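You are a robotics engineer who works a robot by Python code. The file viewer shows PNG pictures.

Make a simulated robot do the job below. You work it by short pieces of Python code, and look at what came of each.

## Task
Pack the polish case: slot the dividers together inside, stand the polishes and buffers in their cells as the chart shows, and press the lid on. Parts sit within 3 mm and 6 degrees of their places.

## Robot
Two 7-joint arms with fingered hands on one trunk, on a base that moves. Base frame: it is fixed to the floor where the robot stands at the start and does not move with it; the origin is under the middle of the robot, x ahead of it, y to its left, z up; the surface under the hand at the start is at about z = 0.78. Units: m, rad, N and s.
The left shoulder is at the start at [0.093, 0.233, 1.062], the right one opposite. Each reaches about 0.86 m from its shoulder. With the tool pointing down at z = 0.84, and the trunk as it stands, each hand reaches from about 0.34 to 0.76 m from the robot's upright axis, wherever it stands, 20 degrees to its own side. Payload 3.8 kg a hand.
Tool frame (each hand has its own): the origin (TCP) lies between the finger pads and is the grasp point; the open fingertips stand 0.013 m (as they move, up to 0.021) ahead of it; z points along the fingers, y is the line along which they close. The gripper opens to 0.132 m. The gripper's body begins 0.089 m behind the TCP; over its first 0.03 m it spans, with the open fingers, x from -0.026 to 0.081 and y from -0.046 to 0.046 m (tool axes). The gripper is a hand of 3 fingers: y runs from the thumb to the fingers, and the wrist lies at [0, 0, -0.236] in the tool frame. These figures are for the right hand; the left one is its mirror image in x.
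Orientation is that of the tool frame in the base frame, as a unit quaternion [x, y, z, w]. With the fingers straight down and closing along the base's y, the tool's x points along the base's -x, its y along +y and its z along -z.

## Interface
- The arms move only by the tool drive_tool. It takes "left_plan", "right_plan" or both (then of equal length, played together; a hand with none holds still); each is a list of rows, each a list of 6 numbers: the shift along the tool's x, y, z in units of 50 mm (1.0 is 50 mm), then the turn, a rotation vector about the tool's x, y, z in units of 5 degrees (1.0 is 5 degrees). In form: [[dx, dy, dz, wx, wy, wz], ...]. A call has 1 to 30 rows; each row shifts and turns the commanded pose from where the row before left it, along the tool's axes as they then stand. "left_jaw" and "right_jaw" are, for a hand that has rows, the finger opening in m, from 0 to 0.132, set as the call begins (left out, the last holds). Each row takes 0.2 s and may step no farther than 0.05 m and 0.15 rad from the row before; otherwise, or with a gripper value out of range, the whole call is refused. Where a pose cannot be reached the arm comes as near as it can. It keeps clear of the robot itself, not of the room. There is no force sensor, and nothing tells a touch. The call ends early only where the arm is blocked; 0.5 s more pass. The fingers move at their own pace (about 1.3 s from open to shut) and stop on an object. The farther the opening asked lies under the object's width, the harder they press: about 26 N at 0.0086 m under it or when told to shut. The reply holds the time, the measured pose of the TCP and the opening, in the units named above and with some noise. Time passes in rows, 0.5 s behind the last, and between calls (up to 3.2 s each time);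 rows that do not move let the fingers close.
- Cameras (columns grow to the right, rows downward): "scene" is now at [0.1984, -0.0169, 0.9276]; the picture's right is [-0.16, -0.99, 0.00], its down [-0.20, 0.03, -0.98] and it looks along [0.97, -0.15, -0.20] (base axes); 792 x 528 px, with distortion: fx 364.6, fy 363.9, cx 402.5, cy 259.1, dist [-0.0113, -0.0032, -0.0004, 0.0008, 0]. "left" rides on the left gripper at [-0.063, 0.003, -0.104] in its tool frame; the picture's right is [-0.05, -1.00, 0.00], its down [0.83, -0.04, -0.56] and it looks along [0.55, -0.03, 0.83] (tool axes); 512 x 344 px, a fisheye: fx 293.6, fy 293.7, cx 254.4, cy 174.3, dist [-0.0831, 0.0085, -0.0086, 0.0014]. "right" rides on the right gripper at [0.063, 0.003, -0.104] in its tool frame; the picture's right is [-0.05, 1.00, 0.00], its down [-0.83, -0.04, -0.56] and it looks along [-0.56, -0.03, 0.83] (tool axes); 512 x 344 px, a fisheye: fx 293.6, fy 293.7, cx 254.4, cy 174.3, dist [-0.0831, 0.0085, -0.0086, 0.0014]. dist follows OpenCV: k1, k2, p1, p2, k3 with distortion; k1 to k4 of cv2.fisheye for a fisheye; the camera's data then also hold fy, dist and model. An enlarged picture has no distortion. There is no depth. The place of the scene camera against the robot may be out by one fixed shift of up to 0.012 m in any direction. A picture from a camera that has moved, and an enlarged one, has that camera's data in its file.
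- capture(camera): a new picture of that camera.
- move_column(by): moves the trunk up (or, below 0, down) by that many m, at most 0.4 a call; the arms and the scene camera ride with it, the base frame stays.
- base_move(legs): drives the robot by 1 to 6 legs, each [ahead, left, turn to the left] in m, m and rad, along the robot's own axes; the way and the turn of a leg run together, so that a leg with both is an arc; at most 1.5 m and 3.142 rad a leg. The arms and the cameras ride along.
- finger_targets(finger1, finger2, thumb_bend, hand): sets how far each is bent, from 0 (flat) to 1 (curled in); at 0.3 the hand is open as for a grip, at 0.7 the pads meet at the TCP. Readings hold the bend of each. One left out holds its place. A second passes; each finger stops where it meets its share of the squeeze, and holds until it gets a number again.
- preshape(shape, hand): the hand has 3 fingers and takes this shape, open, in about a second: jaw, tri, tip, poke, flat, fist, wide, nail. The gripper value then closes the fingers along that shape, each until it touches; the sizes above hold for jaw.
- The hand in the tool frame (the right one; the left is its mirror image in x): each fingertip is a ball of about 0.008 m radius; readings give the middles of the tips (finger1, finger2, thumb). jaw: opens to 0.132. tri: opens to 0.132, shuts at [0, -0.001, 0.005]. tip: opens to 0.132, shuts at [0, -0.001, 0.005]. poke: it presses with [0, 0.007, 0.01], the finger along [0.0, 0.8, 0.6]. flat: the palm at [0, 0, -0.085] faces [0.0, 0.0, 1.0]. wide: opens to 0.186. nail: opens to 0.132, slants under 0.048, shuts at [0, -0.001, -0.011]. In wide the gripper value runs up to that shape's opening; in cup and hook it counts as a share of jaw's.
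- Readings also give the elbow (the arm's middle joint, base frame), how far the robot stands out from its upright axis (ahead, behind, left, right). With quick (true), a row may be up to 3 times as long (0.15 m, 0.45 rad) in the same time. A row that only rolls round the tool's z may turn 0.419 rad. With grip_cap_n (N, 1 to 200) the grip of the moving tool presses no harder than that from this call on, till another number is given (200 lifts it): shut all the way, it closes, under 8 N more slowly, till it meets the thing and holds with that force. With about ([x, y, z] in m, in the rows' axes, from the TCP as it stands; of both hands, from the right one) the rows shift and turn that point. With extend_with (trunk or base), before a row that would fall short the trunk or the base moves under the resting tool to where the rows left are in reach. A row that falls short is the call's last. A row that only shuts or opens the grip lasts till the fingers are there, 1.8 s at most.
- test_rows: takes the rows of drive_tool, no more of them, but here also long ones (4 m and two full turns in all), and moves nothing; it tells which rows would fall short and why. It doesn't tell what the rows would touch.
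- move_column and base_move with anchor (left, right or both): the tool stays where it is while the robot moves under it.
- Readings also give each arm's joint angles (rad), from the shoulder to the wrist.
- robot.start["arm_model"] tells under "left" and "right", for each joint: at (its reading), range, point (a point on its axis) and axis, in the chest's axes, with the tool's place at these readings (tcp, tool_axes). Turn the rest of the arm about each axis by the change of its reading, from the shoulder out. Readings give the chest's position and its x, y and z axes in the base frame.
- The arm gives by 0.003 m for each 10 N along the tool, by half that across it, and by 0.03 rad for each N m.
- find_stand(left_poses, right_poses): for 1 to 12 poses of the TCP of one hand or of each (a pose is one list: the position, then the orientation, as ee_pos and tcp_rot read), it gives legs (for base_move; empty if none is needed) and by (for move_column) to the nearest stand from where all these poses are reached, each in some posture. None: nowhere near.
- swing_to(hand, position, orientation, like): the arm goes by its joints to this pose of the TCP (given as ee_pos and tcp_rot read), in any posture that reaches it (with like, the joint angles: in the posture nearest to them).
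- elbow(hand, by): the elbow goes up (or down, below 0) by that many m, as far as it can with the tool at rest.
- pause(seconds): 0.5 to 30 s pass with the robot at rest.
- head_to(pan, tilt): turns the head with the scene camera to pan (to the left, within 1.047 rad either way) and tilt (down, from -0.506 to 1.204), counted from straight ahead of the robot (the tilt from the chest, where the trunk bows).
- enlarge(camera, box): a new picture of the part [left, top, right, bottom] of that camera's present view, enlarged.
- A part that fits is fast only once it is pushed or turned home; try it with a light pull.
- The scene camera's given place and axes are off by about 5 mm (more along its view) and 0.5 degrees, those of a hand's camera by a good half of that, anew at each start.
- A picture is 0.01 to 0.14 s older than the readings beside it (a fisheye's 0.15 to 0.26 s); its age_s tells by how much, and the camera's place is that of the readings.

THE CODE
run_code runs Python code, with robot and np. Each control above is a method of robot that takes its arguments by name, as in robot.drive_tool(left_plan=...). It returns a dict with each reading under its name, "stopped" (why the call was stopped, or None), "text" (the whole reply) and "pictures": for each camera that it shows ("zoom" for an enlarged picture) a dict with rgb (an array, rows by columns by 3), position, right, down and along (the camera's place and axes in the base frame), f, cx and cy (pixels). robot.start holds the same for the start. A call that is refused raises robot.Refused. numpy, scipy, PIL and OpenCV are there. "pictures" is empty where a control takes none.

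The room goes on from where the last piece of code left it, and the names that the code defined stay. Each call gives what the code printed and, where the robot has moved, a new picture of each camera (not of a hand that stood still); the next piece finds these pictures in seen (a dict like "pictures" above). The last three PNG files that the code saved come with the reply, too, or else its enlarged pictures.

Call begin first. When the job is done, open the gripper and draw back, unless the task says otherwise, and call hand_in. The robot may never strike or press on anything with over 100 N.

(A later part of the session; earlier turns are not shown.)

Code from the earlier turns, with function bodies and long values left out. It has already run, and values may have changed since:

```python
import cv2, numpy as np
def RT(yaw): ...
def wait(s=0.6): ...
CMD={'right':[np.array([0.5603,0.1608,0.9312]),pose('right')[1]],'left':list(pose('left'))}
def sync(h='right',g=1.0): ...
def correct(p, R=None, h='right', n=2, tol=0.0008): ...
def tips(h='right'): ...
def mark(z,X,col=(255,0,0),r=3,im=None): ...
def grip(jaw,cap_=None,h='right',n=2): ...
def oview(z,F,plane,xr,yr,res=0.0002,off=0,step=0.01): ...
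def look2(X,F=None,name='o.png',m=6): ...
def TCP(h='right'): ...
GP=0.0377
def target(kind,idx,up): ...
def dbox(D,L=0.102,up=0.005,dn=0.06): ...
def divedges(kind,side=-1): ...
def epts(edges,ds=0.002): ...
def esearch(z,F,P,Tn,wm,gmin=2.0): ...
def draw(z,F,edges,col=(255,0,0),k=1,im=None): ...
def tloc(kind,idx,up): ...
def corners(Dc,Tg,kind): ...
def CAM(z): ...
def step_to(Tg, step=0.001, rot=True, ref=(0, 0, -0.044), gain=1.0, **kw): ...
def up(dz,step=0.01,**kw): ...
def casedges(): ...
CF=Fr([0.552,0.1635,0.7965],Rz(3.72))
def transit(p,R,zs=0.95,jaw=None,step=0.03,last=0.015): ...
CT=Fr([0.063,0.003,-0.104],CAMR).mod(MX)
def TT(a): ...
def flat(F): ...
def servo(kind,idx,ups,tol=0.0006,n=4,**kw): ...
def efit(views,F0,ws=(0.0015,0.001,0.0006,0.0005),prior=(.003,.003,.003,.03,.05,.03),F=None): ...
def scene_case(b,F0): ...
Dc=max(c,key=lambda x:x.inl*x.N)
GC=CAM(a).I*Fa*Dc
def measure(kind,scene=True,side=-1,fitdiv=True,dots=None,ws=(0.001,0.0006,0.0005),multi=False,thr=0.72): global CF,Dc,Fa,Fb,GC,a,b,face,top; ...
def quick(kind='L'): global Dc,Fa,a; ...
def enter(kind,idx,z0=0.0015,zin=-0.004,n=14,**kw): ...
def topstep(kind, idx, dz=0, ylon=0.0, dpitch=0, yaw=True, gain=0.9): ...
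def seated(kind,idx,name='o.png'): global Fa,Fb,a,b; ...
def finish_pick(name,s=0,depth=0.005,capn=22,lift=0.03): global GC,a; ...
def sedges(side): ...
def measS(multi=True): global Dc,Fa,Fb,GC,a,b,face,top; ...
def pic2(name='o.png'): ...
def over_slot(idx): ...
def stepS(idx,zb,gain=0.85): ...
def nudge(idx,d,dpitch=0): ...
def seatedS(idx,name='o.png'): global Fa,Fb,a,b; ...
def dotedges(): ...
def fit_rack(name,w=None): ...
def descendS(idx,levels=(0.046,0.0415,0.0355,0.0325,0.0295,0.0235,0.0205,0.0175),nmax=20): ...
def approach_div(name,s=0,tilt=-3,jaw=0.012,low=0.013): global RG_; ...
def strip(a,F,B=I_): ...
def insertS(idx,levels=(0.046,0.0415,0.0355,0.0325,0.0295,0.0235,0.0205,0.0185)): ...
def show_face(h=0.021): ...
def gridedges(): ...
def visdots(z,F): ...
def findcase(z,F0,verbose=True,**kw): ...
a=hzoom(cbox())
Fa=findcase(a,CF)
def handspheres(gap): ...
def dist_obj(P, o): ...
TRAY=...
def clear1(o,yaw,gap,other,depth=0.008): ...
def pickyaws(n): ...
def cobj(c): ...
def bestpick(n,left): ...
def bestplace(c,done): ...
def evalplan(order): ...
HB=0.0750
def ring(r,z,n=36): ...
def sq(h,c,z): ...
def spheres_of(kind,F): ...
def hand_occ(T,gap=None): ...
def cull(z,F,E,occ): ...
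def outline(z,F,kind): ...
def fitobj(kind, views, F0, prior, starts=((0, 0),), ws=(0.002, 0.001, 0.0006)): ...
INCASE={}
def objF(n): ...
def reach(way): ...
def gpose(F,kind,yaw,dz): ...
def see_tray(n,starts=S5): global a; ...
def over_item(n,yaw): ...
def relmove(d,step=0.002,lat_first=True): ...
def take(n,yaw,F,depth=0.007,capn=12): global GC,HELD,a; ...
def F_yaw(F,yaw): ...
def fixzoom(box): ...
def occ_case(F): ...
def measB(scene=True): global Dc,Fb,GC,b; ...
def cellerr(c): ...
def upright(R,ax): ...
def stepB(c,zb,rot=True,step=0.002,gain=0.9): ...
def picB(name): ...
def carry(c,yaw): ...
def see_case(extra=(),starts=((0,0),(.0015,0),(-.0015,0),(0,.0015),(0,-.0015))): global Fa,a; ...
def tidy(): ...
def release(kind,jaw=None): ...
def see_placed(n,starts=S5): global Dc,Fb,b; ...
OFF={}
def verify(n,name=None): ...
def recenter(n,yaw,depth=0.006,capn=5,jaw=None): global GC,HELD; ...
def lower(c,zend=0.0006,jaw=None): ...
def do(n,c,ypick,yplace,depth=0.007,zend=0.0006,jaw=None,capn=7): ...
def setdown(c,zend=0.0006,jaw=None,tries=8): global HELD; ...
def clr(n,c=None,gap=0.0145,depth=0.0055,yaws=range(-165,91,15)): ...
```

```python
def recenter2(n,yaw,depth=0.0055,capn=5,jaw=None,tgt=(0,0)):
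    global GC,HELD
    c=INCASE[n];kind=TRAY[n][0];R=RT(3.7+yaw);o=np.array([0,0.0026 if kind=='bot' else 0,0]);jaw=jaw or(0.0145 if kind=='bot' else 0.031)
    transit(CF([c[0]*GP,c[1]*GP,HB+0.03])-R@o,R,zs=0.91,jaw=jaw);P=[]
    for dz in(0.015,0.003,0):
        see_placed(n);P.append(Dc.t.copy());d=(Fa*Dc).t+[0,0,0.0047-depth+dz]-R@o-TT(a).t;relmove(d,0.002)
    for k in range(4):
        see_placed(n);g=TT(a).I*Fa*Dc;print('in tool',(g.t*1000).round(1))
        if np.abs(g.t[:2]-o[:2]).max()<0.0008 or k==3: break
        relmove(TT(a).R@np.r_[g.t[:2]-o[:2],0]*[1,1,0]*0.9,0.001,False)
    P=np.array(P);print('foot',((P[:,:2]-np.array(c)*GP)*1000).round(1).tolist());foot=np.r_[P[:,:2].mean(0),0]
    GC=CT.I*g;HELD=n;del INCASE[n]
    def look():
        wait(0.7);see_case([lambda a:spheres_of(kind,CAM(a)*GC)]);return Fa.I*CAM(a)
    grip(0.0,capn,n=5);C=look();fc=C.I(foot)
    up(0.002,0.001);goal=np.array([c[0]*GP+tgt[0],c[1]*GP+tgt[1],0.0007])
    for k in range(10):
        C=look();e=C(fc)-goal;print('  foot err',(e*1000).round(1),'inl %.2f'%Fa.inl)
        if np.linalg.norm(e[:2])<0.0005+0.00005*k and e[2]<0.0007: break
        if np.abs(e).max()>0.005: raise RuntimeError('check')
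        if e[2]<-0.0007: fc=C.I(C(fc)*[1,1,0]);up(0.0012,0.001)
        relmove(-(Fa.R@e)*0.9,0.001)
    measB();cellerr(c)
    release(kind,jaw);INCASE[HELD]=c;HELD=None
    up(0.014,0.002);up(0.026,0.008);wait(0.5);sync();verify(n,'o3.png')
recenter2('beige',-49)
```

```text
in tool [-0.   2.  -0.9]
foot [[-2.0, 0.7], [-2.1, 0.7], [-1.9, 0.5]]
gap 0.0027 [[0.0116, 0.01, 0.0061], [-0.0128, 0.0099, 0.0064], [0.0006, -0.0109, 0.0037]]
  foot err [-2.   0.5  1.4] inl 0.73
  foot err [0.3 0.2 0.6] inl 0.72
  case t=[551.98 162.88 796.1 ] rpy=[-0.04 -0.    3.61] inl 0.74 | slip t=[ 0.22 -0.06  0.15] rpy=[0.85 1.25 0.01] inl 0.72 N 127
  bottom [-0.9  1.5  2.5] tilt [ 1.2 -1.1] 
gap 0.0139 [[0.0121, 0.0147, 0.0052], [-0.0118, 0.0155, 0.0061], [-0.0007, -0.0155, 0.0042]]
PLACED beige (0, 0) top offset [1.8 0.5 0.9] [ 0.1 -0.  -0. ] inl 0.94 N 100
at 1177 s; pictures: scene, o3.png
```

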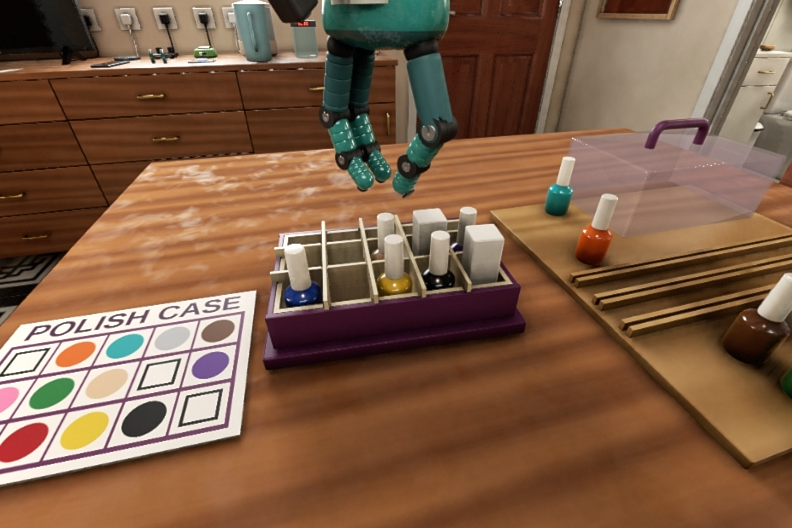

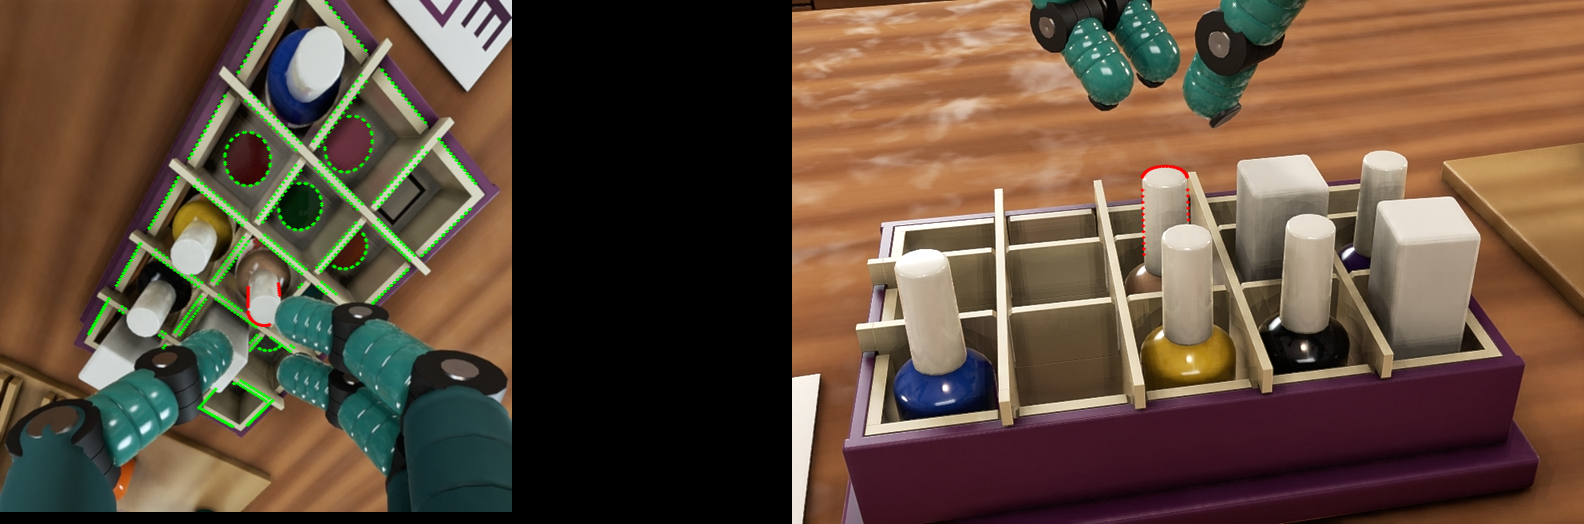

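```python
print(clr('grey',(1,-1)))
do('grey',(1,-1),-41.3,0,depth=0.0055,zend=0.0012,jaw=0.0145);tidy()
```

```text
{-165: np.float64(7.6), -150: np.float64(6.2), -135: np.float64(0.9), -120: np.float64(-3.2), -105: np.float64(-5.0), -90: np.float64(-5.6), -75: np.float64(-5.0), -60: np.float64(-3.2), -45: np.float64(0.2), -30: np.float64(5.4), -15: np.float64(8.0), 0: np.float64(3.9), 15: np.float64(0.1), 30: np.float64(-4.6), 45: np.float64(-6.7), 60: np.float64(-7.2), 75: np.float64(-6.7), 90: np.float64(-5.2)}
grey seen t=[ 458.88 -170.78  864.76] rpy=[-0. -0. -0.] shift [ 0.1 -0.4 -0.2] inl 0.98 N 130
grey seen t=[ 457.67 -172.23  866.25] rpy=[-0. -0. -0.] shift [-1.2 -1.4  1.2] inl 0.98 N 122
   in tool [ 0.5  2.5 17.4]
grey seen t=[ 458.5  -170.87  865.68] rpy=[-0. -0. -0.] shift [0.8 1.4 0.7] inl 0.93 N 112
   in tool [-0.6  3.6  1.6]
grey seen t=[ 458.53 -171.33  866.31] rpy=[-0. -0. -0.] shift [ 0.  -0.5  1.3] inl 0.96 N 118
   in tool [ 0.3  2.3 -0.6]
gap 0.0037 [[0.0119, 0.0112, 0.006], [-0.0122, 0.0091, 0.0053], [0.0, -0.0118, 0.0038]]
held t=[ 1.2   2.96 -2.04] rpy=[178.03   0.07 138.69] inl 0.97 N 96 gap 0.0048
  case t=[551.85 164.76 796.58] rpy=[ 0.08 -0.02  3.72] inl 0.65 | slip t=[ 0.66 -0.23 -0.74] rpy=[0.18 1.67 0.  ] inl 0.77 N 175
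  bottom [-0.9 -5.6 67.3] tilt [1.4 0.9] 
  case t=[552.3  163.22 797.63] rpy=[0.08 0.01 3.78] inl 0.63 | slip t=[ 0.09  0.06 -0.01] rpy=[-0.03  0.15 -0.  ] inl 0.80 N 167
  bottom [ 0.2 -0.4 48.5] tilt [ 0.1 -0. ] 
  bottom [ 0.2 -0.4 48.5] tilt [ 0.1 -0. ] 
  case t=[552.   163.53 796.09] rpy=[0.08 0.01 3.66] inl 0.64 | slip t=[ 0.   -0.05 -0.04] rpy=[ 0.07 -0.01 -0.  ] inl 0.74 N 155
  bottom [-0.5  0.4 41.1] tilt [ 0.1 -0.1] 
  case t=[552.11 162.83 796.5 ] rpy=[0.06 0.   3.68] inl 0.63 | slip t=[-0.02 -0.05 -0.08] rpy=[-0.1  -0.24  0.  ] inl 0.78 N 143
  bottom [ 1.2 -0.1 29.5] tilt [-0.1 -0.1] 
  case t=[551.73 163.29 795.31] rpy=[ 0.07 -0.06  3.78] inl 0.65 | slip t=[-0.05  0.05  0.09] rpy=[-0.36 -0.12  0.  ] inl 0.83 N 109
  bottom [-1.   0.4  9. ] tilt [-0.4  0.1] 
  case t=[552.52 163.9  796.21] rpy=[ 0.1  -0.08  3.82] inl 0.70 | slip t=[ 0.04 -0.03 -0.09] rpy=[-0.05 -0.33  0.  ] inl 0.85 N 98
  bottom [ 0.5 -0.3  2.8] tilt [-0.7 -0.2] 
  bottom [ 0.5 -0.3  2.8] tilt [-0.7 -0.2] 
  case t=[552.48 163.93 796.13] rpy=[ 0.1  -0.07  3.83] inl 0.71 | slip t=[ 0.04 -0.03 -0.05] rpy=[0.14 0.08 0.  ] inl 0.89 N 95
  bottom [ 0.4 -0.3  2.9] tilt [-0.5 -0.2] 
  case t=[552.27 162.48 797.61] rpy=[ 0.08 -0.08  3.64] inl 0.68 | slip t=[-0.01  0.01 -0.03] rpy=[-0.31 -0.31  0.  ] inl 0.88 N 94
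  bottom [ 1.  -0.3  0.6] tilt [-1.  -0.2] 
  case t=[552.3  163.34 796.16] rpy=[ 0.11 -0.09  3.71] inl 0.73 | slip t=[-0.04  0.05  0.01] rpy=[-0.47 -0.26  0.  ] inl 0.88 N 93
  bottom [ 1.7 -0.5  2.3] tilt [-1.5 -0. ] 
  case t=[551.27 163.17 796.06] rpy=[ 0.1  -0.05  3.83] inl 0.72 | slip t=[-0.1   0.1   0.16] rpy=[-0.41 -0.26  0.  ] inl 0.88 N 94
  bottom [-0.2 -0.   1.2] tilt [-0.3  0.4] 
gap 0.0133 [[0.0122, 0.0147, 0.0058], [-0.0119, 0.015, 0.0054], [0.0, -0.0155, 0.0048]]
PLACED grey (1, -1) top offset [-1.2  1.   0.8] [0.  0.1 0. ] inl 0.95 N 98
at 1228 s; pictures: scene, right, o3.png
```

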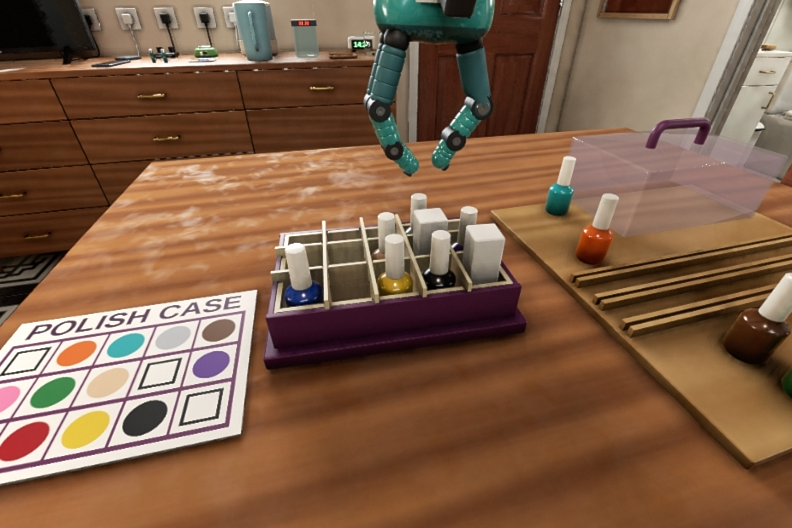

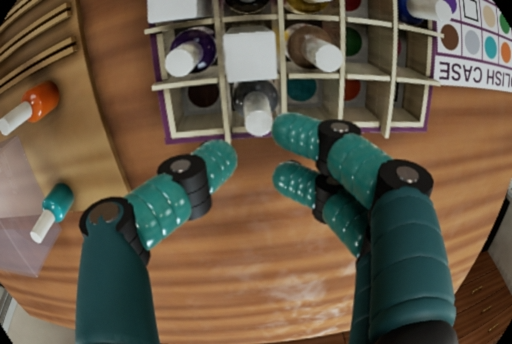

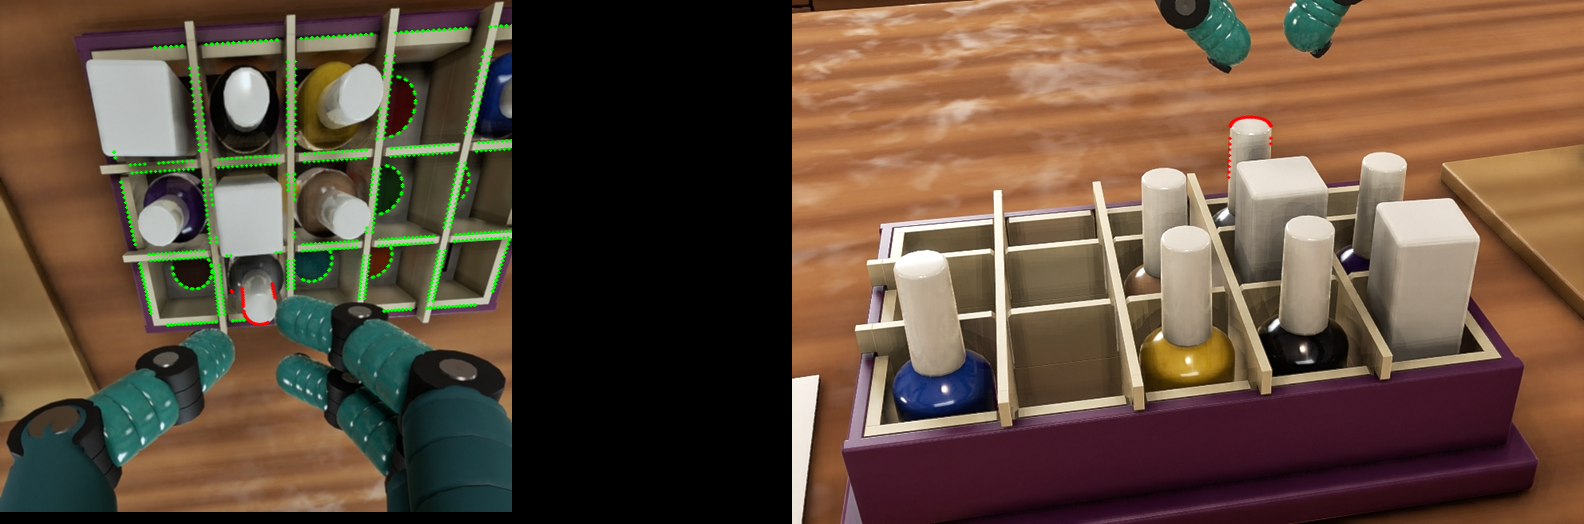

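```python
print(clr('red',(-1,1)))
do('red',(-1,1),-26.3,-90,depth=0.0065,zend=0.001,jaw=0.0155);tidy()
```

```text
{-165: np.float64(-3.0), -150: np.float64(-4.2), -135: np.float64(-1.1), -120: np.float64(4.1), -105: np.float64(8.2), -90: np.float64(12.1), -75: np.float64(9.1), -60: np.float64(5.2), -45: np.float64(-0.1), -30: np.float64(-3.8), -15: np.float64(-3.2), 0: np.float64(-1.4), 15: np.float64(-2.9), 30: np.float64(-4.0), 45: np.float64(-0.8), 60: np.float64(4.4), 75: np.float64(8.5), 90: np.float64(12.5)}
red seen t=[ 471.91 -295.24  865.75] rpy=[-0. -0. -0.] shift [0.8 0.3 0.8] inl 0.97 N 128
red seen t=[ 471.88 -294.92  865.39] rpy=[ 0. -0. -0.] shift [-0.   0.3  0.4] inl 0.97 N 103
   in tool [-0.3  4.2 16. ]
red seen t=[ 471.09 -295.05  865.69] rpy=[-0. -0. -0.] shift [-0.8 -0.1  0.7] inl 0.93 N 110
   in tool [0.8 0.9 1.1]
red seen t=[ 471.93 -296.01  866.04] rpy=[ 0. -0. -0.] shift [ 0.8 -1.   1. ] inl 0.97 N 101
   in tool [ 1.1  3.2 -1.8]
red seen t=[ 472.23 -295.34  866.07] rpy=[ 0. -0. -0.] shift [0.3 0.7 1.1] inl 0.96 N 106
   in tool [-0.2  2.5 -0.8]
gap 0.0045 [[0.0122, 0.0108, 0.0046], [-0.012, 0.0106, 0.0068], [0.0002, -0.0104, 0.0039]]
held t=[-0.69  3.31 -0.99] rpy=[179.03  -1.7  153.46] inl 0.98 N 92 gap 0.0044
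  case t=[551.51 162.64 795.87] rpy=[-0.01 -0.01  3.71] inl 0.75 | slip t=[-0.52 -0.43  0.45] rpy=[-0.4  -1.07  0.  ] inl 0.76 N 153
  bottom [ 2.9 -1.3 65.5] tilt [-0.5  0.8] 
  case t=[552.31 164.26 797.11] rpy=[-0.02 -0.02  3.62] inl 0.71 | slip t=[-0.11  0.21  0.03] rpy=[-0.1  -0.16  0.  ] inl 0.71 N 150
  bottom [ 0.4  0.2 50.7] tilt [0.  0.4] 
  bottom [ 0.4  0.2 50.7] tilt [0.  0.4] 
  case t=[552.57 163.41 797.28] rpy=[-0.01 -0.04  3.68] inl 0.71 | slip t=[-0.01  0.05 -0.11] rpy=[-0.12 -0.06  0.  ] inl 0.62 N 151
  bottom [-0.2  0.2 46.1] tilt [0.2 0.5] 
  case t=[551.29 163.47 795.88] rpy=[-0.02 -0.03  3.61] inl 0.73 | slip t=[ 0.06  0.01 -0.09] rpy=[-0.01  0.11 -0.  ] inl 0.70 N 152
  bottom [ 0.4 -0.3 40.5] tilt [0.4 0.4] 
  case t=[551.22 162.61 795.59] rpy=[-0.01 -0.04  3.63] inl 0.69 | slip t=[-0.38 -0.08  0.89] rpy=[ 0.15 -0.24 -0.  ] inl 0.75 N 146
  bottom [-0.5 -0.1 29.3] tilt [0.  0.5] 
  case t=[550.73 162.28 796.74] rpy=[-0.03 -0.04  3.65] inl 0.67 | slip t=[-0.06  0.01  0.02] rpy=[-0.14 -0.19  0.  ] inl 0.64 N 96
  bottom [ 0.6 -0.4 10.6] tilt [0.1 0.7] 
  case t=[550.78 162.91 797.11] rpy=[-0.04 -0.04  3.56] inl 0.66 | slip t=[ 0.25  0.03 -0.38] rpy=[-0.15  0.01 -0.  ] inl 0.62 N 85
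  bottom [-0.2 -0.7  4.1] tilt [0.2 0.9] 
  bottom [-0.2 -0.7  4.1] tilt [0.2 0.9] 
  case t=[552.9  163.42 796.81] rpy=[-0.05 -0.03  3.67] inl 0.64 | slip t=[-0.08 -0.03  0.04] rpy=[-0.14 -0.13  0.  ] inl 0.63 N 89
  bottom [ 0.7 -0.7  1.5] tilt [0.  0.1] 
  case t=[551.58 163.65 795.93] rpy=[-0.03 -0.05  3.59] inl 0.70 | slip t=[ 0.21 -0.15 -0.23] rpy=[0.45 0.56 0.  ] inl 0.68 N 88
  bottom [0.  0.  1.4] tilt [ 0.  -0.7] 
gap 0.0132 [[0.0124, 0.0152, 0.0061], [-0.0122, 0.0162, 0.0051], [0.0006, -0.0168, 0.0051]]
PLACED red (-1, 1) top offset [ 1.3 -0.   0.9] [0.2 0.  0. ] inl 0.85 N 106
at 1279 s; pictures: scene, right, o3.png
```

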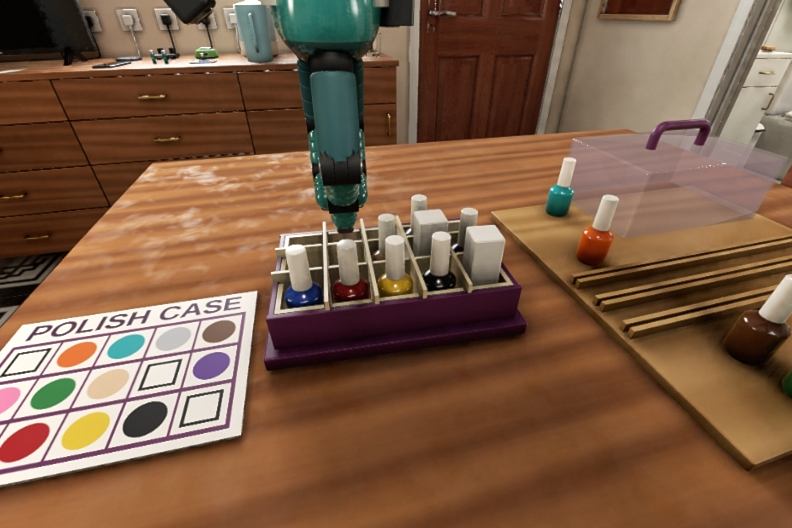

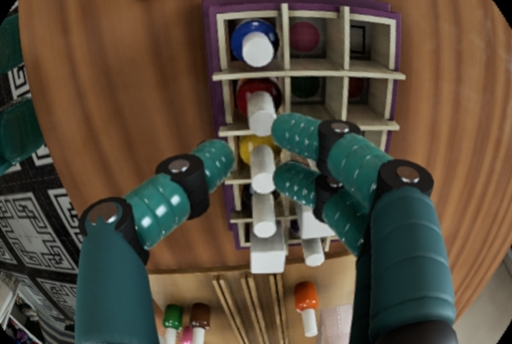

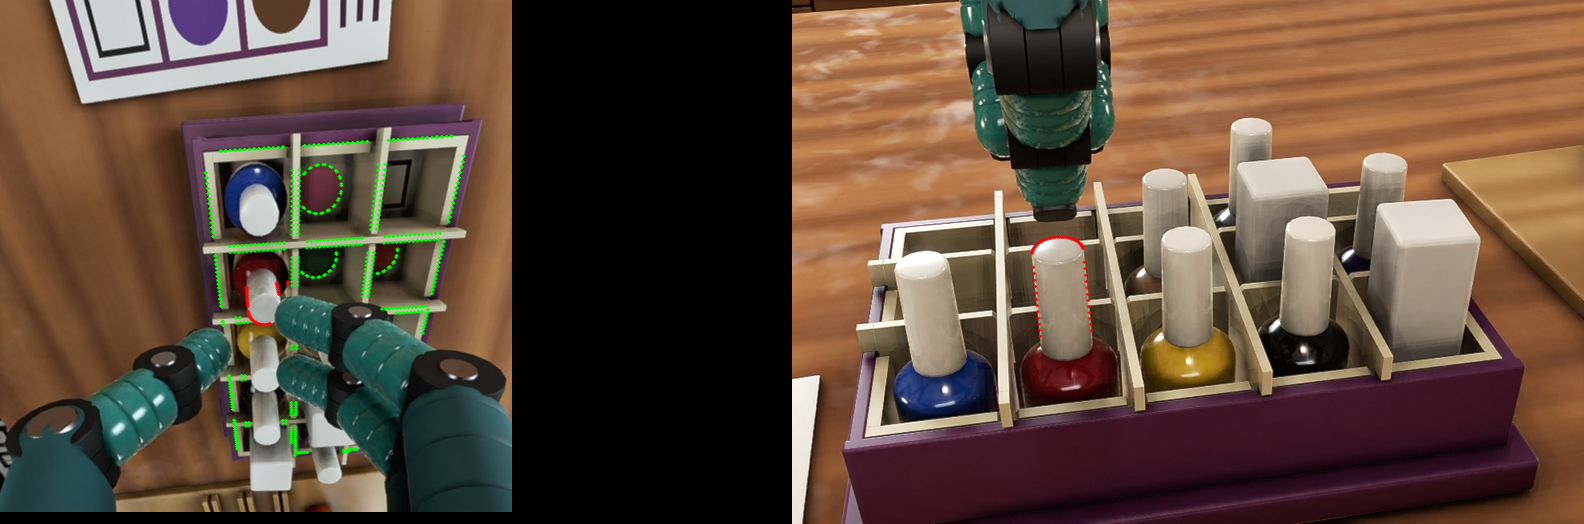

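```python
print(clr('green',(0,1)))
do('green',(0,1),-11.3,-45,depth=0.006,zend=0.001,jaw=0.015);tidy()
```

```text
{-165: np.float64(-3.0), -150: np.float64(-4.7), -135: np.float64(-2.1), -120: np.float64(3.0), -105: np.float64(-0.9), -90: np.float64(-2.7), -75: np.float64(-0.9), -60: np.float64(3.5), -45: np.float64(9.1), -30: np.float64(5.2), -15: np.float64(0.4), 0: np.float64(-1.9), 15: np.float64(-0.8), 30: np.float64(3.2), 45: np.float64(-2.0), 60: np.float64(-5.0), 75: np.float64(-4.0), 90: np.float64(0.5)}
green seen t=[ 393.57 -128.17  866.54] rpy=[ 0. -0.  0.] shift [ 1.2 -0.4  1.5] inl 0.95 N 128
green seen t=[ 393.33 -129.6   865.42] rpy=[-0. -0.  0.] shift [-0.2 -1.4  0.4] inl 0.96 N 122
   in tool [-1.3  1.3 15.3]
green seen t=[ 393.18 -129.2   866.23] rpy=[-0. -0.  0.] shift [-0.2  0.4  1.2] inl 0.97 N 119
   in tool [-0.1  1.7  2.1]
green seen t=[ 394.22 -129.08  864.37] rpy=[ 0. -0.  0.] shift [ 1.   0.1 -0.6] inl 0.95 N 112
   in tool [ 0.6  3.3 -0.8]
gap 0.0046 [[0.0123, 0.0118, 0.0051], [-0.0118, 0.0113, 0.0052], [0.0003, -0.0115, 0.0043]]
held t=[ 0.2   3.44 -1.43] rpy=[178.37  -0.34 168.77] inl 0.93 N 96 gap 0.0051
  case t=[551.5  162.34 796.3 ] rpy=[-0.04  0.07  3.63] inl 0.78 | slip t=[-0.34  0.03  0.75] rpy=[-0.04 -0.07  0.  ] inl 0.68 N 191
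  bottom [ 1.4  2.1 65.7] tilt [-0.5 -0.2] 
  case t=[552.2  162.23 797.41] rpy=[-0.02  0.06  3.7 ] inl 0.79 | slip t=[-0.12 -0.02  0.14] rpy=[ 0.03 -0.16 -0.  ] inl 0.77 N 176
  bottom [ 0.3 -0.4 50.4] tilt [-0.3  0.1] 
  bottom [ 0.3 -0.4 50.4] tilt [-0.3  0.1] 
  case t=[551.61 162.   797.35] rpy=[-0.03  0.06  3.62] inl 0.81 | slip t=[ 0.07  0.02 -0.1 ] rpy=[0.   0.05 0.  ] inl 0.79 N 178
  bottom [ 0.4 -0.4 46.3] tilt [-0.3  0.1] 
  case t=[550.98 164.49 796.3 ] rpy=[0.   0.08 3.63] inl 0.77 | slip t=[ 0.16  0.01 -0.17] rpy=[-0.05  0.15 -0.  ] inl 0.84 N 178
  bottom [ 0.8  0.4 39.7] tilt [0.  0.1] 
  case t=[551.31 164.08 796.49] rpy=[0.07 0.06 3.61] inl 0.75 | slip t=[-0.01  0.   -0.07] rpy=[ 0.09 -0.03 -0.  ] inl 0.77 N 173
  bottom [-0.3 -0.4 29.3] tilt [-0.1 -0.1] 
  case t=[551.96 164.1  796.62] rpy=[0.05 0.06 3.66] inl 0.82 | slip t=[-0.01 -0.01  0.11] rpy=[ 0.14 -0.03 -0.  ] inl 0.61 N 143
  bottom [0.4 0.8 9.4] tilt [-0.3 -0.1] 
  case t=[551.61 162.75 797.89] rpy=[0.01 0.06 3.61] inl 0.83 | slip t=[ 0.17 -0.02 -0.27] rpy=[-0.29 -0.29  0.  ] inl 0.73 N 128
  bottom [ 1.8 -0.3  3.7] tilt [-0.4  0.3] 
  case t=[551.09 163.78 796.84] rpy=[0.05 0.05 3.61] inl 0.77 | slip t=[-0.16  0.2  -0.11] rpy=[-0.76  0.78 -0.01] inl 0.62 N 131
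  bottom [-2.2 -0.9  3.8] tilt [0.8 0.4] 
  case t=[551.53 163.37 796.92] rpy=[-0.02  0.06  3.7 ] inl 0.82 | slip t=[-0.05 -0.09  0.14] rpy=[ 0.11 -0.14 -0.  ] inl 0.69 N 133
  bottom [-0.9 -0.1  4.7] tilt [0.6 0.6] 
  case t=[551.01 164.15 796.58] rpy=[0.04 0.05 3.72] inl 0.81 | slip t=[ 0.07  0.01 -0.07] rpy=[0.13 0.52 0.  ] inl 0.69 N 134
  bottom [-0.3  0.2  3.5] tilt [0.9 0.1] 
  bottom [-0.3  0.2  3.5] tilt [0.9 0.1] 
  case t=[551.51 162.58 796.44] rpy=[-0.01  0.06  3.59] inl 0.78 | slip t=[ 0.03 -0.24  0.18] rpy=[0.43 0.6  0.  ] inl 0.66 N 128
  bottom [-0.3  1.1  1.5] tilt [ 0.3 -0.4] 
  case t=[551.66 162.61 796.74] rpy=[-0.03  0.05  3.68] inl 0.74 | slip t=[ 0.01 -0.   -0.13] rpy=[-0.04 -0.45  0.  ] inl 0.71 N 123
  bottom [ 0.9 -0.4  2. ] tilt [-0.1 -0.1] 
gap 0.0133 [[0.0119, 0.0156, 0.0058], [-0.0121, 0.0153, 0.0046], [0.0003, -0.0165, 0.0051]]
PLACED green (0, 1) top offset [ 2.  -0.1  0.9] [0. 0. 0.] inl 0.79 N 102
at 1331 s; pictures: scene, right, o3.png
```

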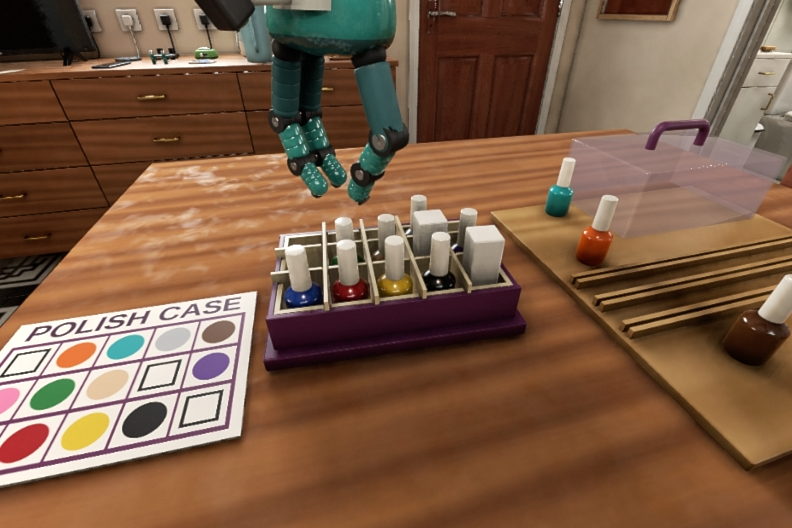

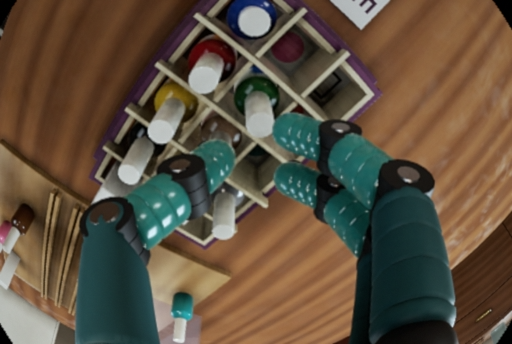

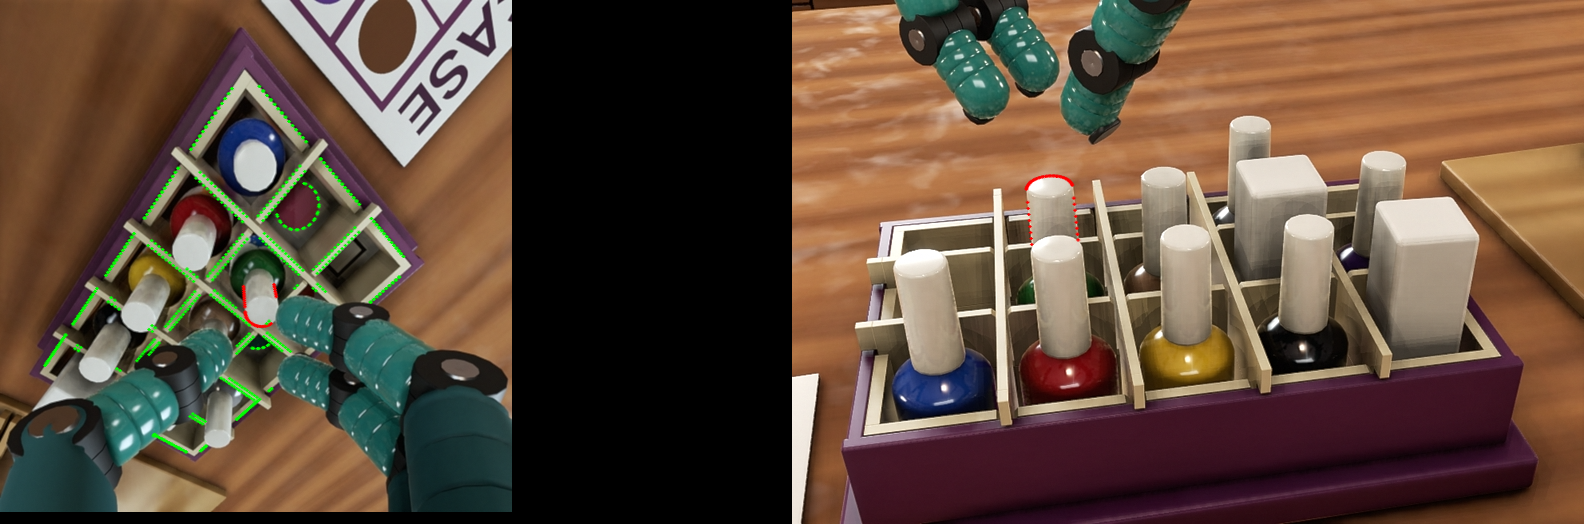

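```python
print(clr('pink',(0,2)))
do('pink',(0,2),-41.3,-45,depth=0.006,zend=0.001,jaw=0.015);tidy()
```

```text
{-165: np.float64(-2.7), -150: np.float64(-4.3), -135: np.float64(-1.7), -120: np.float64(3.4), -105: np.float64(0.7), -90: np.float64(-0.8), -75: np.float64(1.0), -60: np.float64(5.5), -45: np.float64(10.9), -30: np.float64(5.8), -15: np.float64(1.0), 0: np.float64(-1.4), 15: np.float64(-0.3), 30: np.float64(3.7), 45: np.float64(-0.5), 60: np.float64(-3.8), 75: np.float64(-2.8), 90: np.float64(1.2)}
pink seen t=[ 407.42 -204.53  865.55] rpy=[-0. -0.  0.] shift [ 0.7 -1.9  0.5] inl 0.98 N 130
pink seen t=[ 407.9  -202.06  865.77] rpy=[ 0. -0.  0.] shift [0.5 2.5 0.8] inl 0.99 N 114
   in tool [ 1.   3.7 17.2]
pink seen t=[ 408.62 -203.21  866.25] rpy=[-0. -0.  0.] shift [ 0.7 -1.2  1.2] inl 0.94 N 120
   in tool [-0.5  1.2  1.7]
pink seen t=[ 408.11 -203.76  865.61] rpy=[-0. -0.  0.] shift [-0.5 -0.6  0.6] inl 0.87 N 114
   in tool [ 0.4  2.4 -1.1]
gap 0.0051 [[0.0118, 0.0122, 0.0054], [-0.0115, 0.0114, 0.0053], [-0.0006, -0.0103, 0.0043]]
held t=[ 0.55  4.09 -2.14] rpy=[177.62  -1.23 138.72] inl 0.94 N 96 gap 0.0051
  case t=[550.52 164.   796.66] rpy=[0.   0.05 3.65] inl 0.82 | slip t=[-0.21 -0.06  0.11] rpy=[ 0.98 -0.17 -0.  ] inl 0.78 N 187
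  bottom [ 4.7 -0.3 65.7] tilt [-0.5 -1.2] 
  case t=[551.23 162.96 796.43] rpy=[0.01 0.06 3.65] inl 0.85 | slip t=[-0.01 -0.16 -0.2 ] rpy=[-0.28  0.35 -0.  ] inl 0.64 N 140
  bottom [-0.5 -0.9 51.2] tilt [0.7 0.1] 
  bottom [-0.5 -0.9 51.2] tilt [0.7 0.1] 
  case t=[551.61 163.67 797.31] rpy=[0.02 0.05 3.63] inl 0.84 | slip t=[-0.49  0.03  0.5 ] rpy=[-0.02 -1.64  0.  ] inl 0.75 N 155
  bottom [ 1.1  0.2 47. ] tilt [-1.5  0.4] 
  case t=[551.7  162.82 796.8 ] rpy=[0.04 0.05 3.65] inl 0.84 | slip t=[ 0.13 -0.15 -0.16] rpy=[ 0.46 -0.16 -0.  ] inl 0.83 N 161
  bottom [ 0.9  0.8 46.7] tilt [-0.7 -0.2] 
  case t=[551.05 163.43 797.13] rpy=[0.01 0.04 3.62] inl 0.84 | slip t=[-0.05  0.04  0.16] rpy=[-0.03  0.06 -0.  ] inl 0.84 N 153
  bottom [ 0.7 -0.2 38.8] tilt [-0.7 -0.2] 
  case t=[551.49 162.37 797.33] rpy=[0.01 0.03 3.66] inl 0.83 | slip t=[-0.01  0.01  0.02] rpy=[-0.03 -0.08  0.  ] inl 0.84 N 140
  bottom [-0.2 -0.3 29.9] tilt [-0.7 -0.1] 
  case t=[551.96 162.32 796.61] rpy=[0.03 0.04 3.64] inl 0.79 | slip t=[ 0.29  0.09 -0.06] rpy=[-0.    0.35 -0.  ] inl 0.72 N 110
  bottom [ 0.3 -0.6 10.4] tilt [-0.3 -0.2] 
  case t=[552.83 162.74 796.54] rpy=[0.04 0.04 3.64] inl 0.77 | slip t=[ 0.07  0.13 -0.13] rpy=[-1.32  0.2  -0.  ] inl 0.74 N 113
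  bottom [-0.6 -1.1  1.7] tilt [-0.1  1.1] 
  case t=[550.85 163.16 795.53] rpy=[0.04 0.04 3.69] inl 0.77 | slip t=[-0.03 -0.07 -0.02] rpy=[ 0.28 -0.51 -0.  ] inl 0.64 N 124
  bottom [1.4 0.2 4.7] tilt [-0.6  0.8] 
  case t=[551.1  163.81 797.11] rpy=[0.03 0.04 3.65] inl 0.77 | slip t=[-0.03  0.11  0.2 ] rpy=[-0.28  0.9  -0.  ] inl 0.77 N 119
  bottom [-1.  -1.   3.6] tilt [0.3 1.1] 
  case t=[550.53 162.26 795.44] rpy=[0.04 0.04 3.66] inl 0.73 | slip t=[ 0.13 -0.07 -0.21] rpy=[-0.03  0.46 -0.  ] inl 0.73 N 122
  bottom [-1.4  0.2  4.5] tilt [0.8 1. ] 
  bottom [-1.4  0.2  4.5] tilt [0.8 1. ] 
  case t=[553.03 164.76 797.2 ] rpy=[0.04 0.04 3.59] inl 0.78 | slip t=[-0.06  0.01 -0.02] rpy=[-0.02 -0.87  0.  ] inl 0.69 N 116
  bottom [-0.3  0.2  2.1] tilt [-0.9 -0.3] 
gap 0.012 [[0.012, 0.017, 0.0053], [-0.0118, 0.016, 0.005], [0.0003, -0.0159, 0.0052]]
PLACED pink (0, 2) top offset [0.2 2.1 1. ] [-0.2 -0.   0. ] inl 0.91 N 106
at 1386 s; pictures: scene, right, o3.png
```

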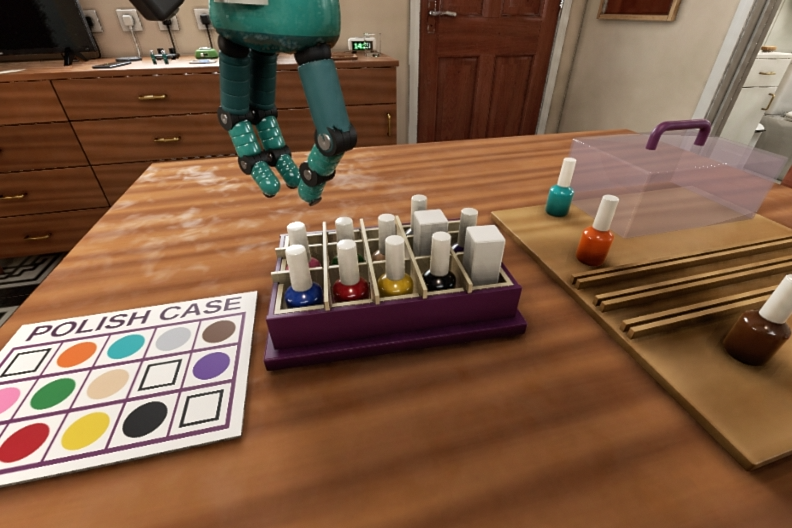

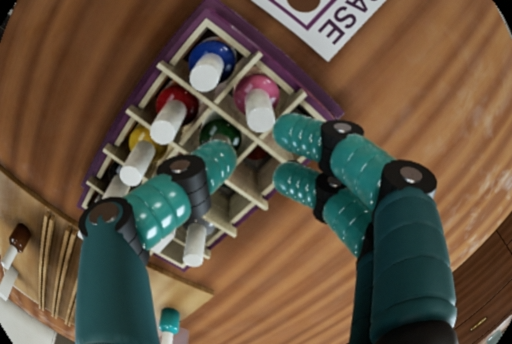

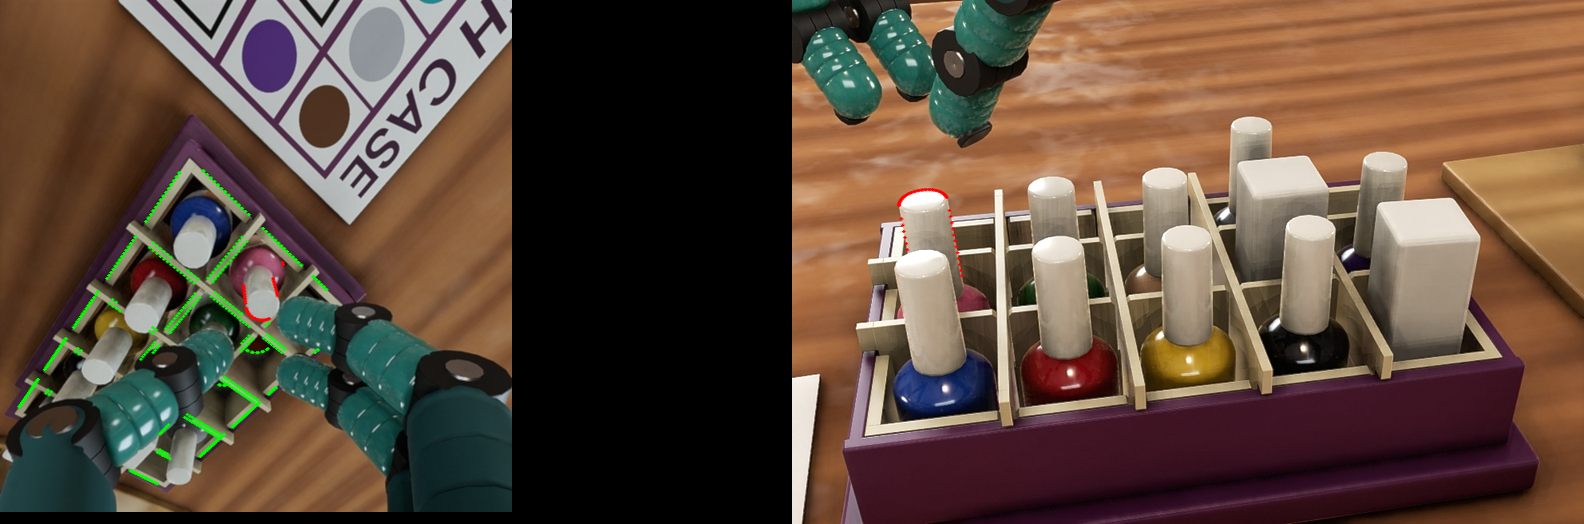

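```python
BIAS=0.0011
def setdown(c,zend=0.0006,jaw=None,tries=8):
    global HELD
    kind=TRAY[HELD][0];z0=0.0007 if kind=='bot' else -0.0003   # reading when standing
    zt=max(zend,z0+0.0006);c0=c
    if kind=='bot': c=np.array(c)-BIAS*(CF.R.T@CMD['right'][1])[:2,1]/GP
    bot,ax,yw=cellerr(c)
    for k in range(tries):
        ok=np.linalg.norm(bot[:2])<0.0008+0.00006*k and bot[2]<zt+0.0008 and np.linalg.norm(Dc.t[:2]-np.array(c)*GP)<0.0018+0.0001*k
        if ok: break
        if bot[2]<z0+0.0003: # standing: lift a little first
            up(0.0015,0.001);measB();bot,ax,yw=cellerr(c)
        stepB(c,zt,rot=np.linalg.norm(ax[:2])>0.02,step=0.001,gain=0.9);measB();bot,ax,yw=cellerr(c)
        if Dc.inl<0.4 or np.abs(bot[:2]).max()>0.0045: picB('o3.png');raise RuntimeError('check')
    if bot[2]>zt+0.0015: picB('o3.png');raise RuntimeError('still high')
    release(kind,jaw);INCASE[HELD]=c0;n=HELD;HELD=None
    up(0.014,0.002);up(0.026,0.008);wait(0.5);sync();verify(n,'o3.png')
ty=RT(-45)[:2,1];print(ty)
recenter2('pink',-45,tgt=-BIAS*ty)
```

```text
[0.7071 0.7071]
in tool [-0.7  1.6 -0.1]
in tool [ 0.8  2.  -0.1]
in tool [-0.1  2.5  0. ]
foot [[0.3, 2.1], [0.3, 2.2], [0.2, 2.2]]
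gap 0.0058 [[0.0117, 0.0125, 0.0046], [-0.012, 0.011, 0.0065], [0.0001, -0.0114, 0.0039]]
  foot err [1.1 2.8 0.2] inl 0.77
  foot err [0.1 0.2 0.7] inl 0.73
  foot err [-0.  -0.8 -0.6] inl 0.77
  foot err [ 0.2  0.2 -0.7] inl 0.79
  case t=[551.74 163.19 796.09] rpy=[0.03 0.02 3.6 ] inl 0.79 | slip t=[-0.12  0.62  0.72] rpy=[-0.6   0.14 -0.  ] inl 0.70 N 106
  bottom [-0.9 -0.9  1.6] tilt [0.2 0.8] 
gap 0.0138 [[0.0122, 0.0151, 0.005], [-0.0124, 0.0163, 0.0058], [0.0003, -0.0156, 0.0038]]
PLACED pink (0, 2) top offset [-0.1  0.   1. ] [-0.2 -0.   0. ] inl 0.93 N 99
at 1412 s; pictures: scene, o3.png
```

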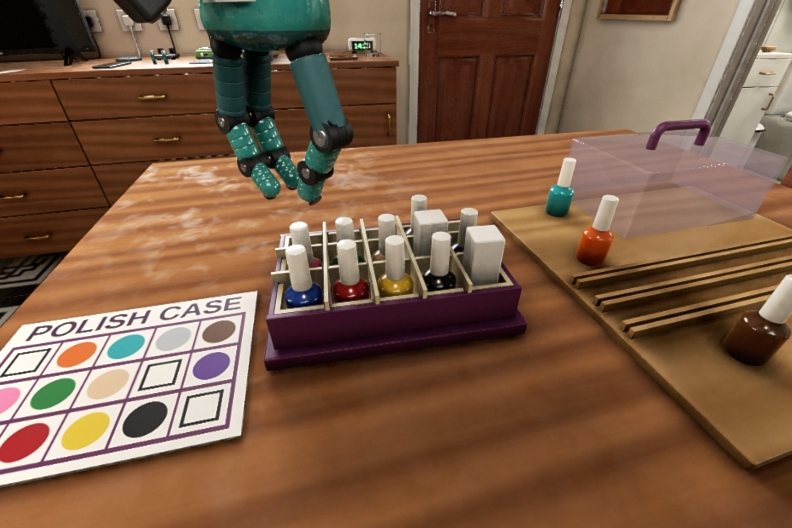

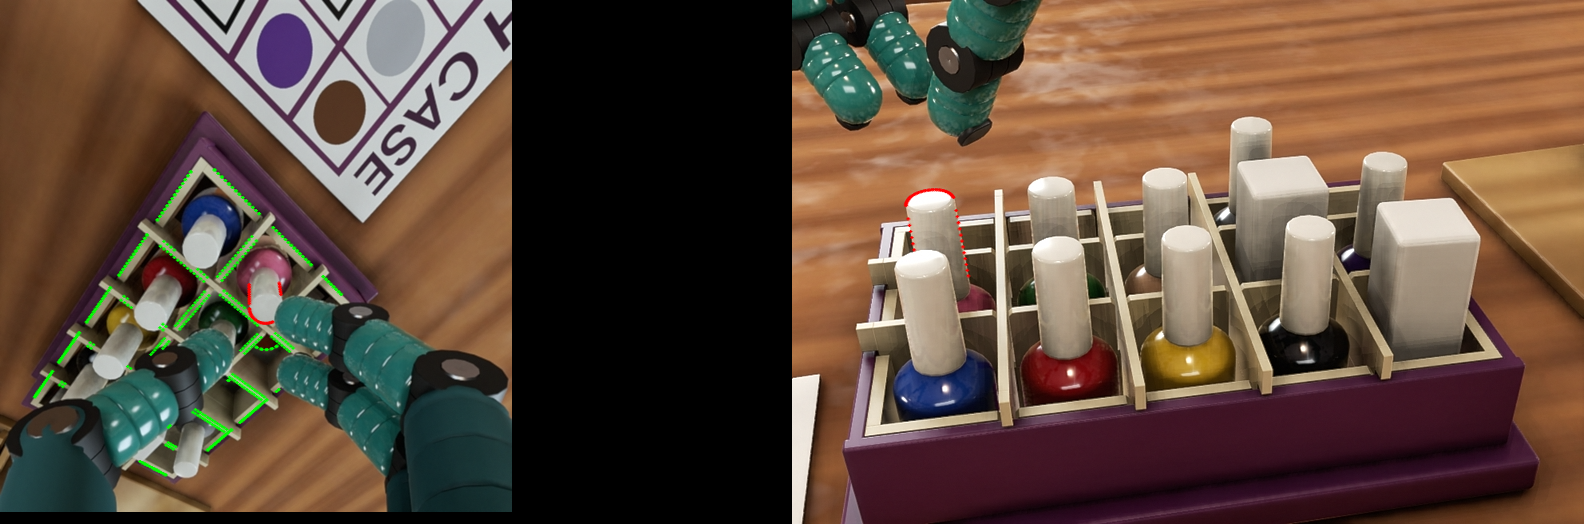

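```python
for n in('green','beige','grey','red'):
    c=clr(n,yaws=range(-168,91,3),depth=0.005);print(n,OFF[n],sorted([(float(v),y) for y,v in c.items()],reverse=True)[:6])
```

```text
green [ 2.  -0.1  0.9] [(5.3, -60), (4.5, -57), (4.3, -63), (4.2, -117), (3.9, -120), (3.5, -54)]
beige [1.8 0.5 0.9] [(4.1, -63), (3.7, -60), (3.2, -66), (2.7, -57), (2.3, -69), (1.7, -54)]
grey [-1.2  1.   0.8] [(8.1, -159), (8.0, -18), (7.7, -156), (7.2, -21), (7.2, -162), (7.1, -15)]
red [ 1.3 -0.   0.9] [(4.2, 63), (3.8, 60), (3.3, 66), (2.7, 57), (2.4, 69), (1.7, 54)]
at 1412 s; pictures: none, as the robot has not moved
```

```python
def bestyaw(n,depth=0.005,yaws=range(-168,91,2)):
    A=clr(n,yaws=yaws,depth=depth);o=OFF[n].copy();out=[]
    for y in yaws:
        OFF[n]=np.r_[-BIAS*1000*RT(y)[:2,1]*(TRAY[n][0]=='bot'),0];out.append((float(min(A[y],clr(n,yaws=[y],depth=depth)[y])),y))
    OFF[n]=o;return sorted(out,reverse=True)[:5]
for n in('green','beige'): print(n,bestyaw(n))
v,y=bestyaw('green')[0]
if v>2.5: recenter2('green',y,depth=0.005,jaw=0.014,tgt=-BIAS*RT(y)[:2,1])
```

```text
green [(3.7, -58), (3.3, -60), (3.1, -56), (3.0, -120), (2.6, -62)]
beige [(3.3, -60), (2.7, -58), (2.7, -62), (2.0, -56), (2.0, -64)]
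in tool [-0.3  2.8  0.4]
foot [[2.0, -0.2], [1.9, -0.2], [2.1, -0.3]]
gap 0.0039 [[0.0122, 0.0109, 0.0054], [-0.0117, 0.0094, 0.0055], [-0.0004, -0.0105, 0.0042]]
  foot err [ 1.8 -0.4  1. ] inl 0.79
  foot err [0.3 1.  0.4] inl 0.80
  foot err [ 0.2 -0.1  0.2] inl 0.77
  case t=[551.18 162.19 797.13] rpy=[-0.09 -0.05  3.75] inl 0.79 | slip t=[-0.42  0.14  0.25] rpy=[-0.49  0.27 -0.  ] inl 0.63 N 108
  bottom [-0.7 -1.4  1.9] tilt [0.5 0.5] 
gap 0.0148 [[0.012, 0.0154, 0.0052], [-0.0128, 0.0145, 0.0049], [0.0, -0.0179, 0.004]]
PLACED green (0, 1) top offset [ 1.7 -0.4  0.9] [0.1 0.2 0. ] inl 0.86 N 93
at 1435 s; pictures: scene, right, o3.png
```

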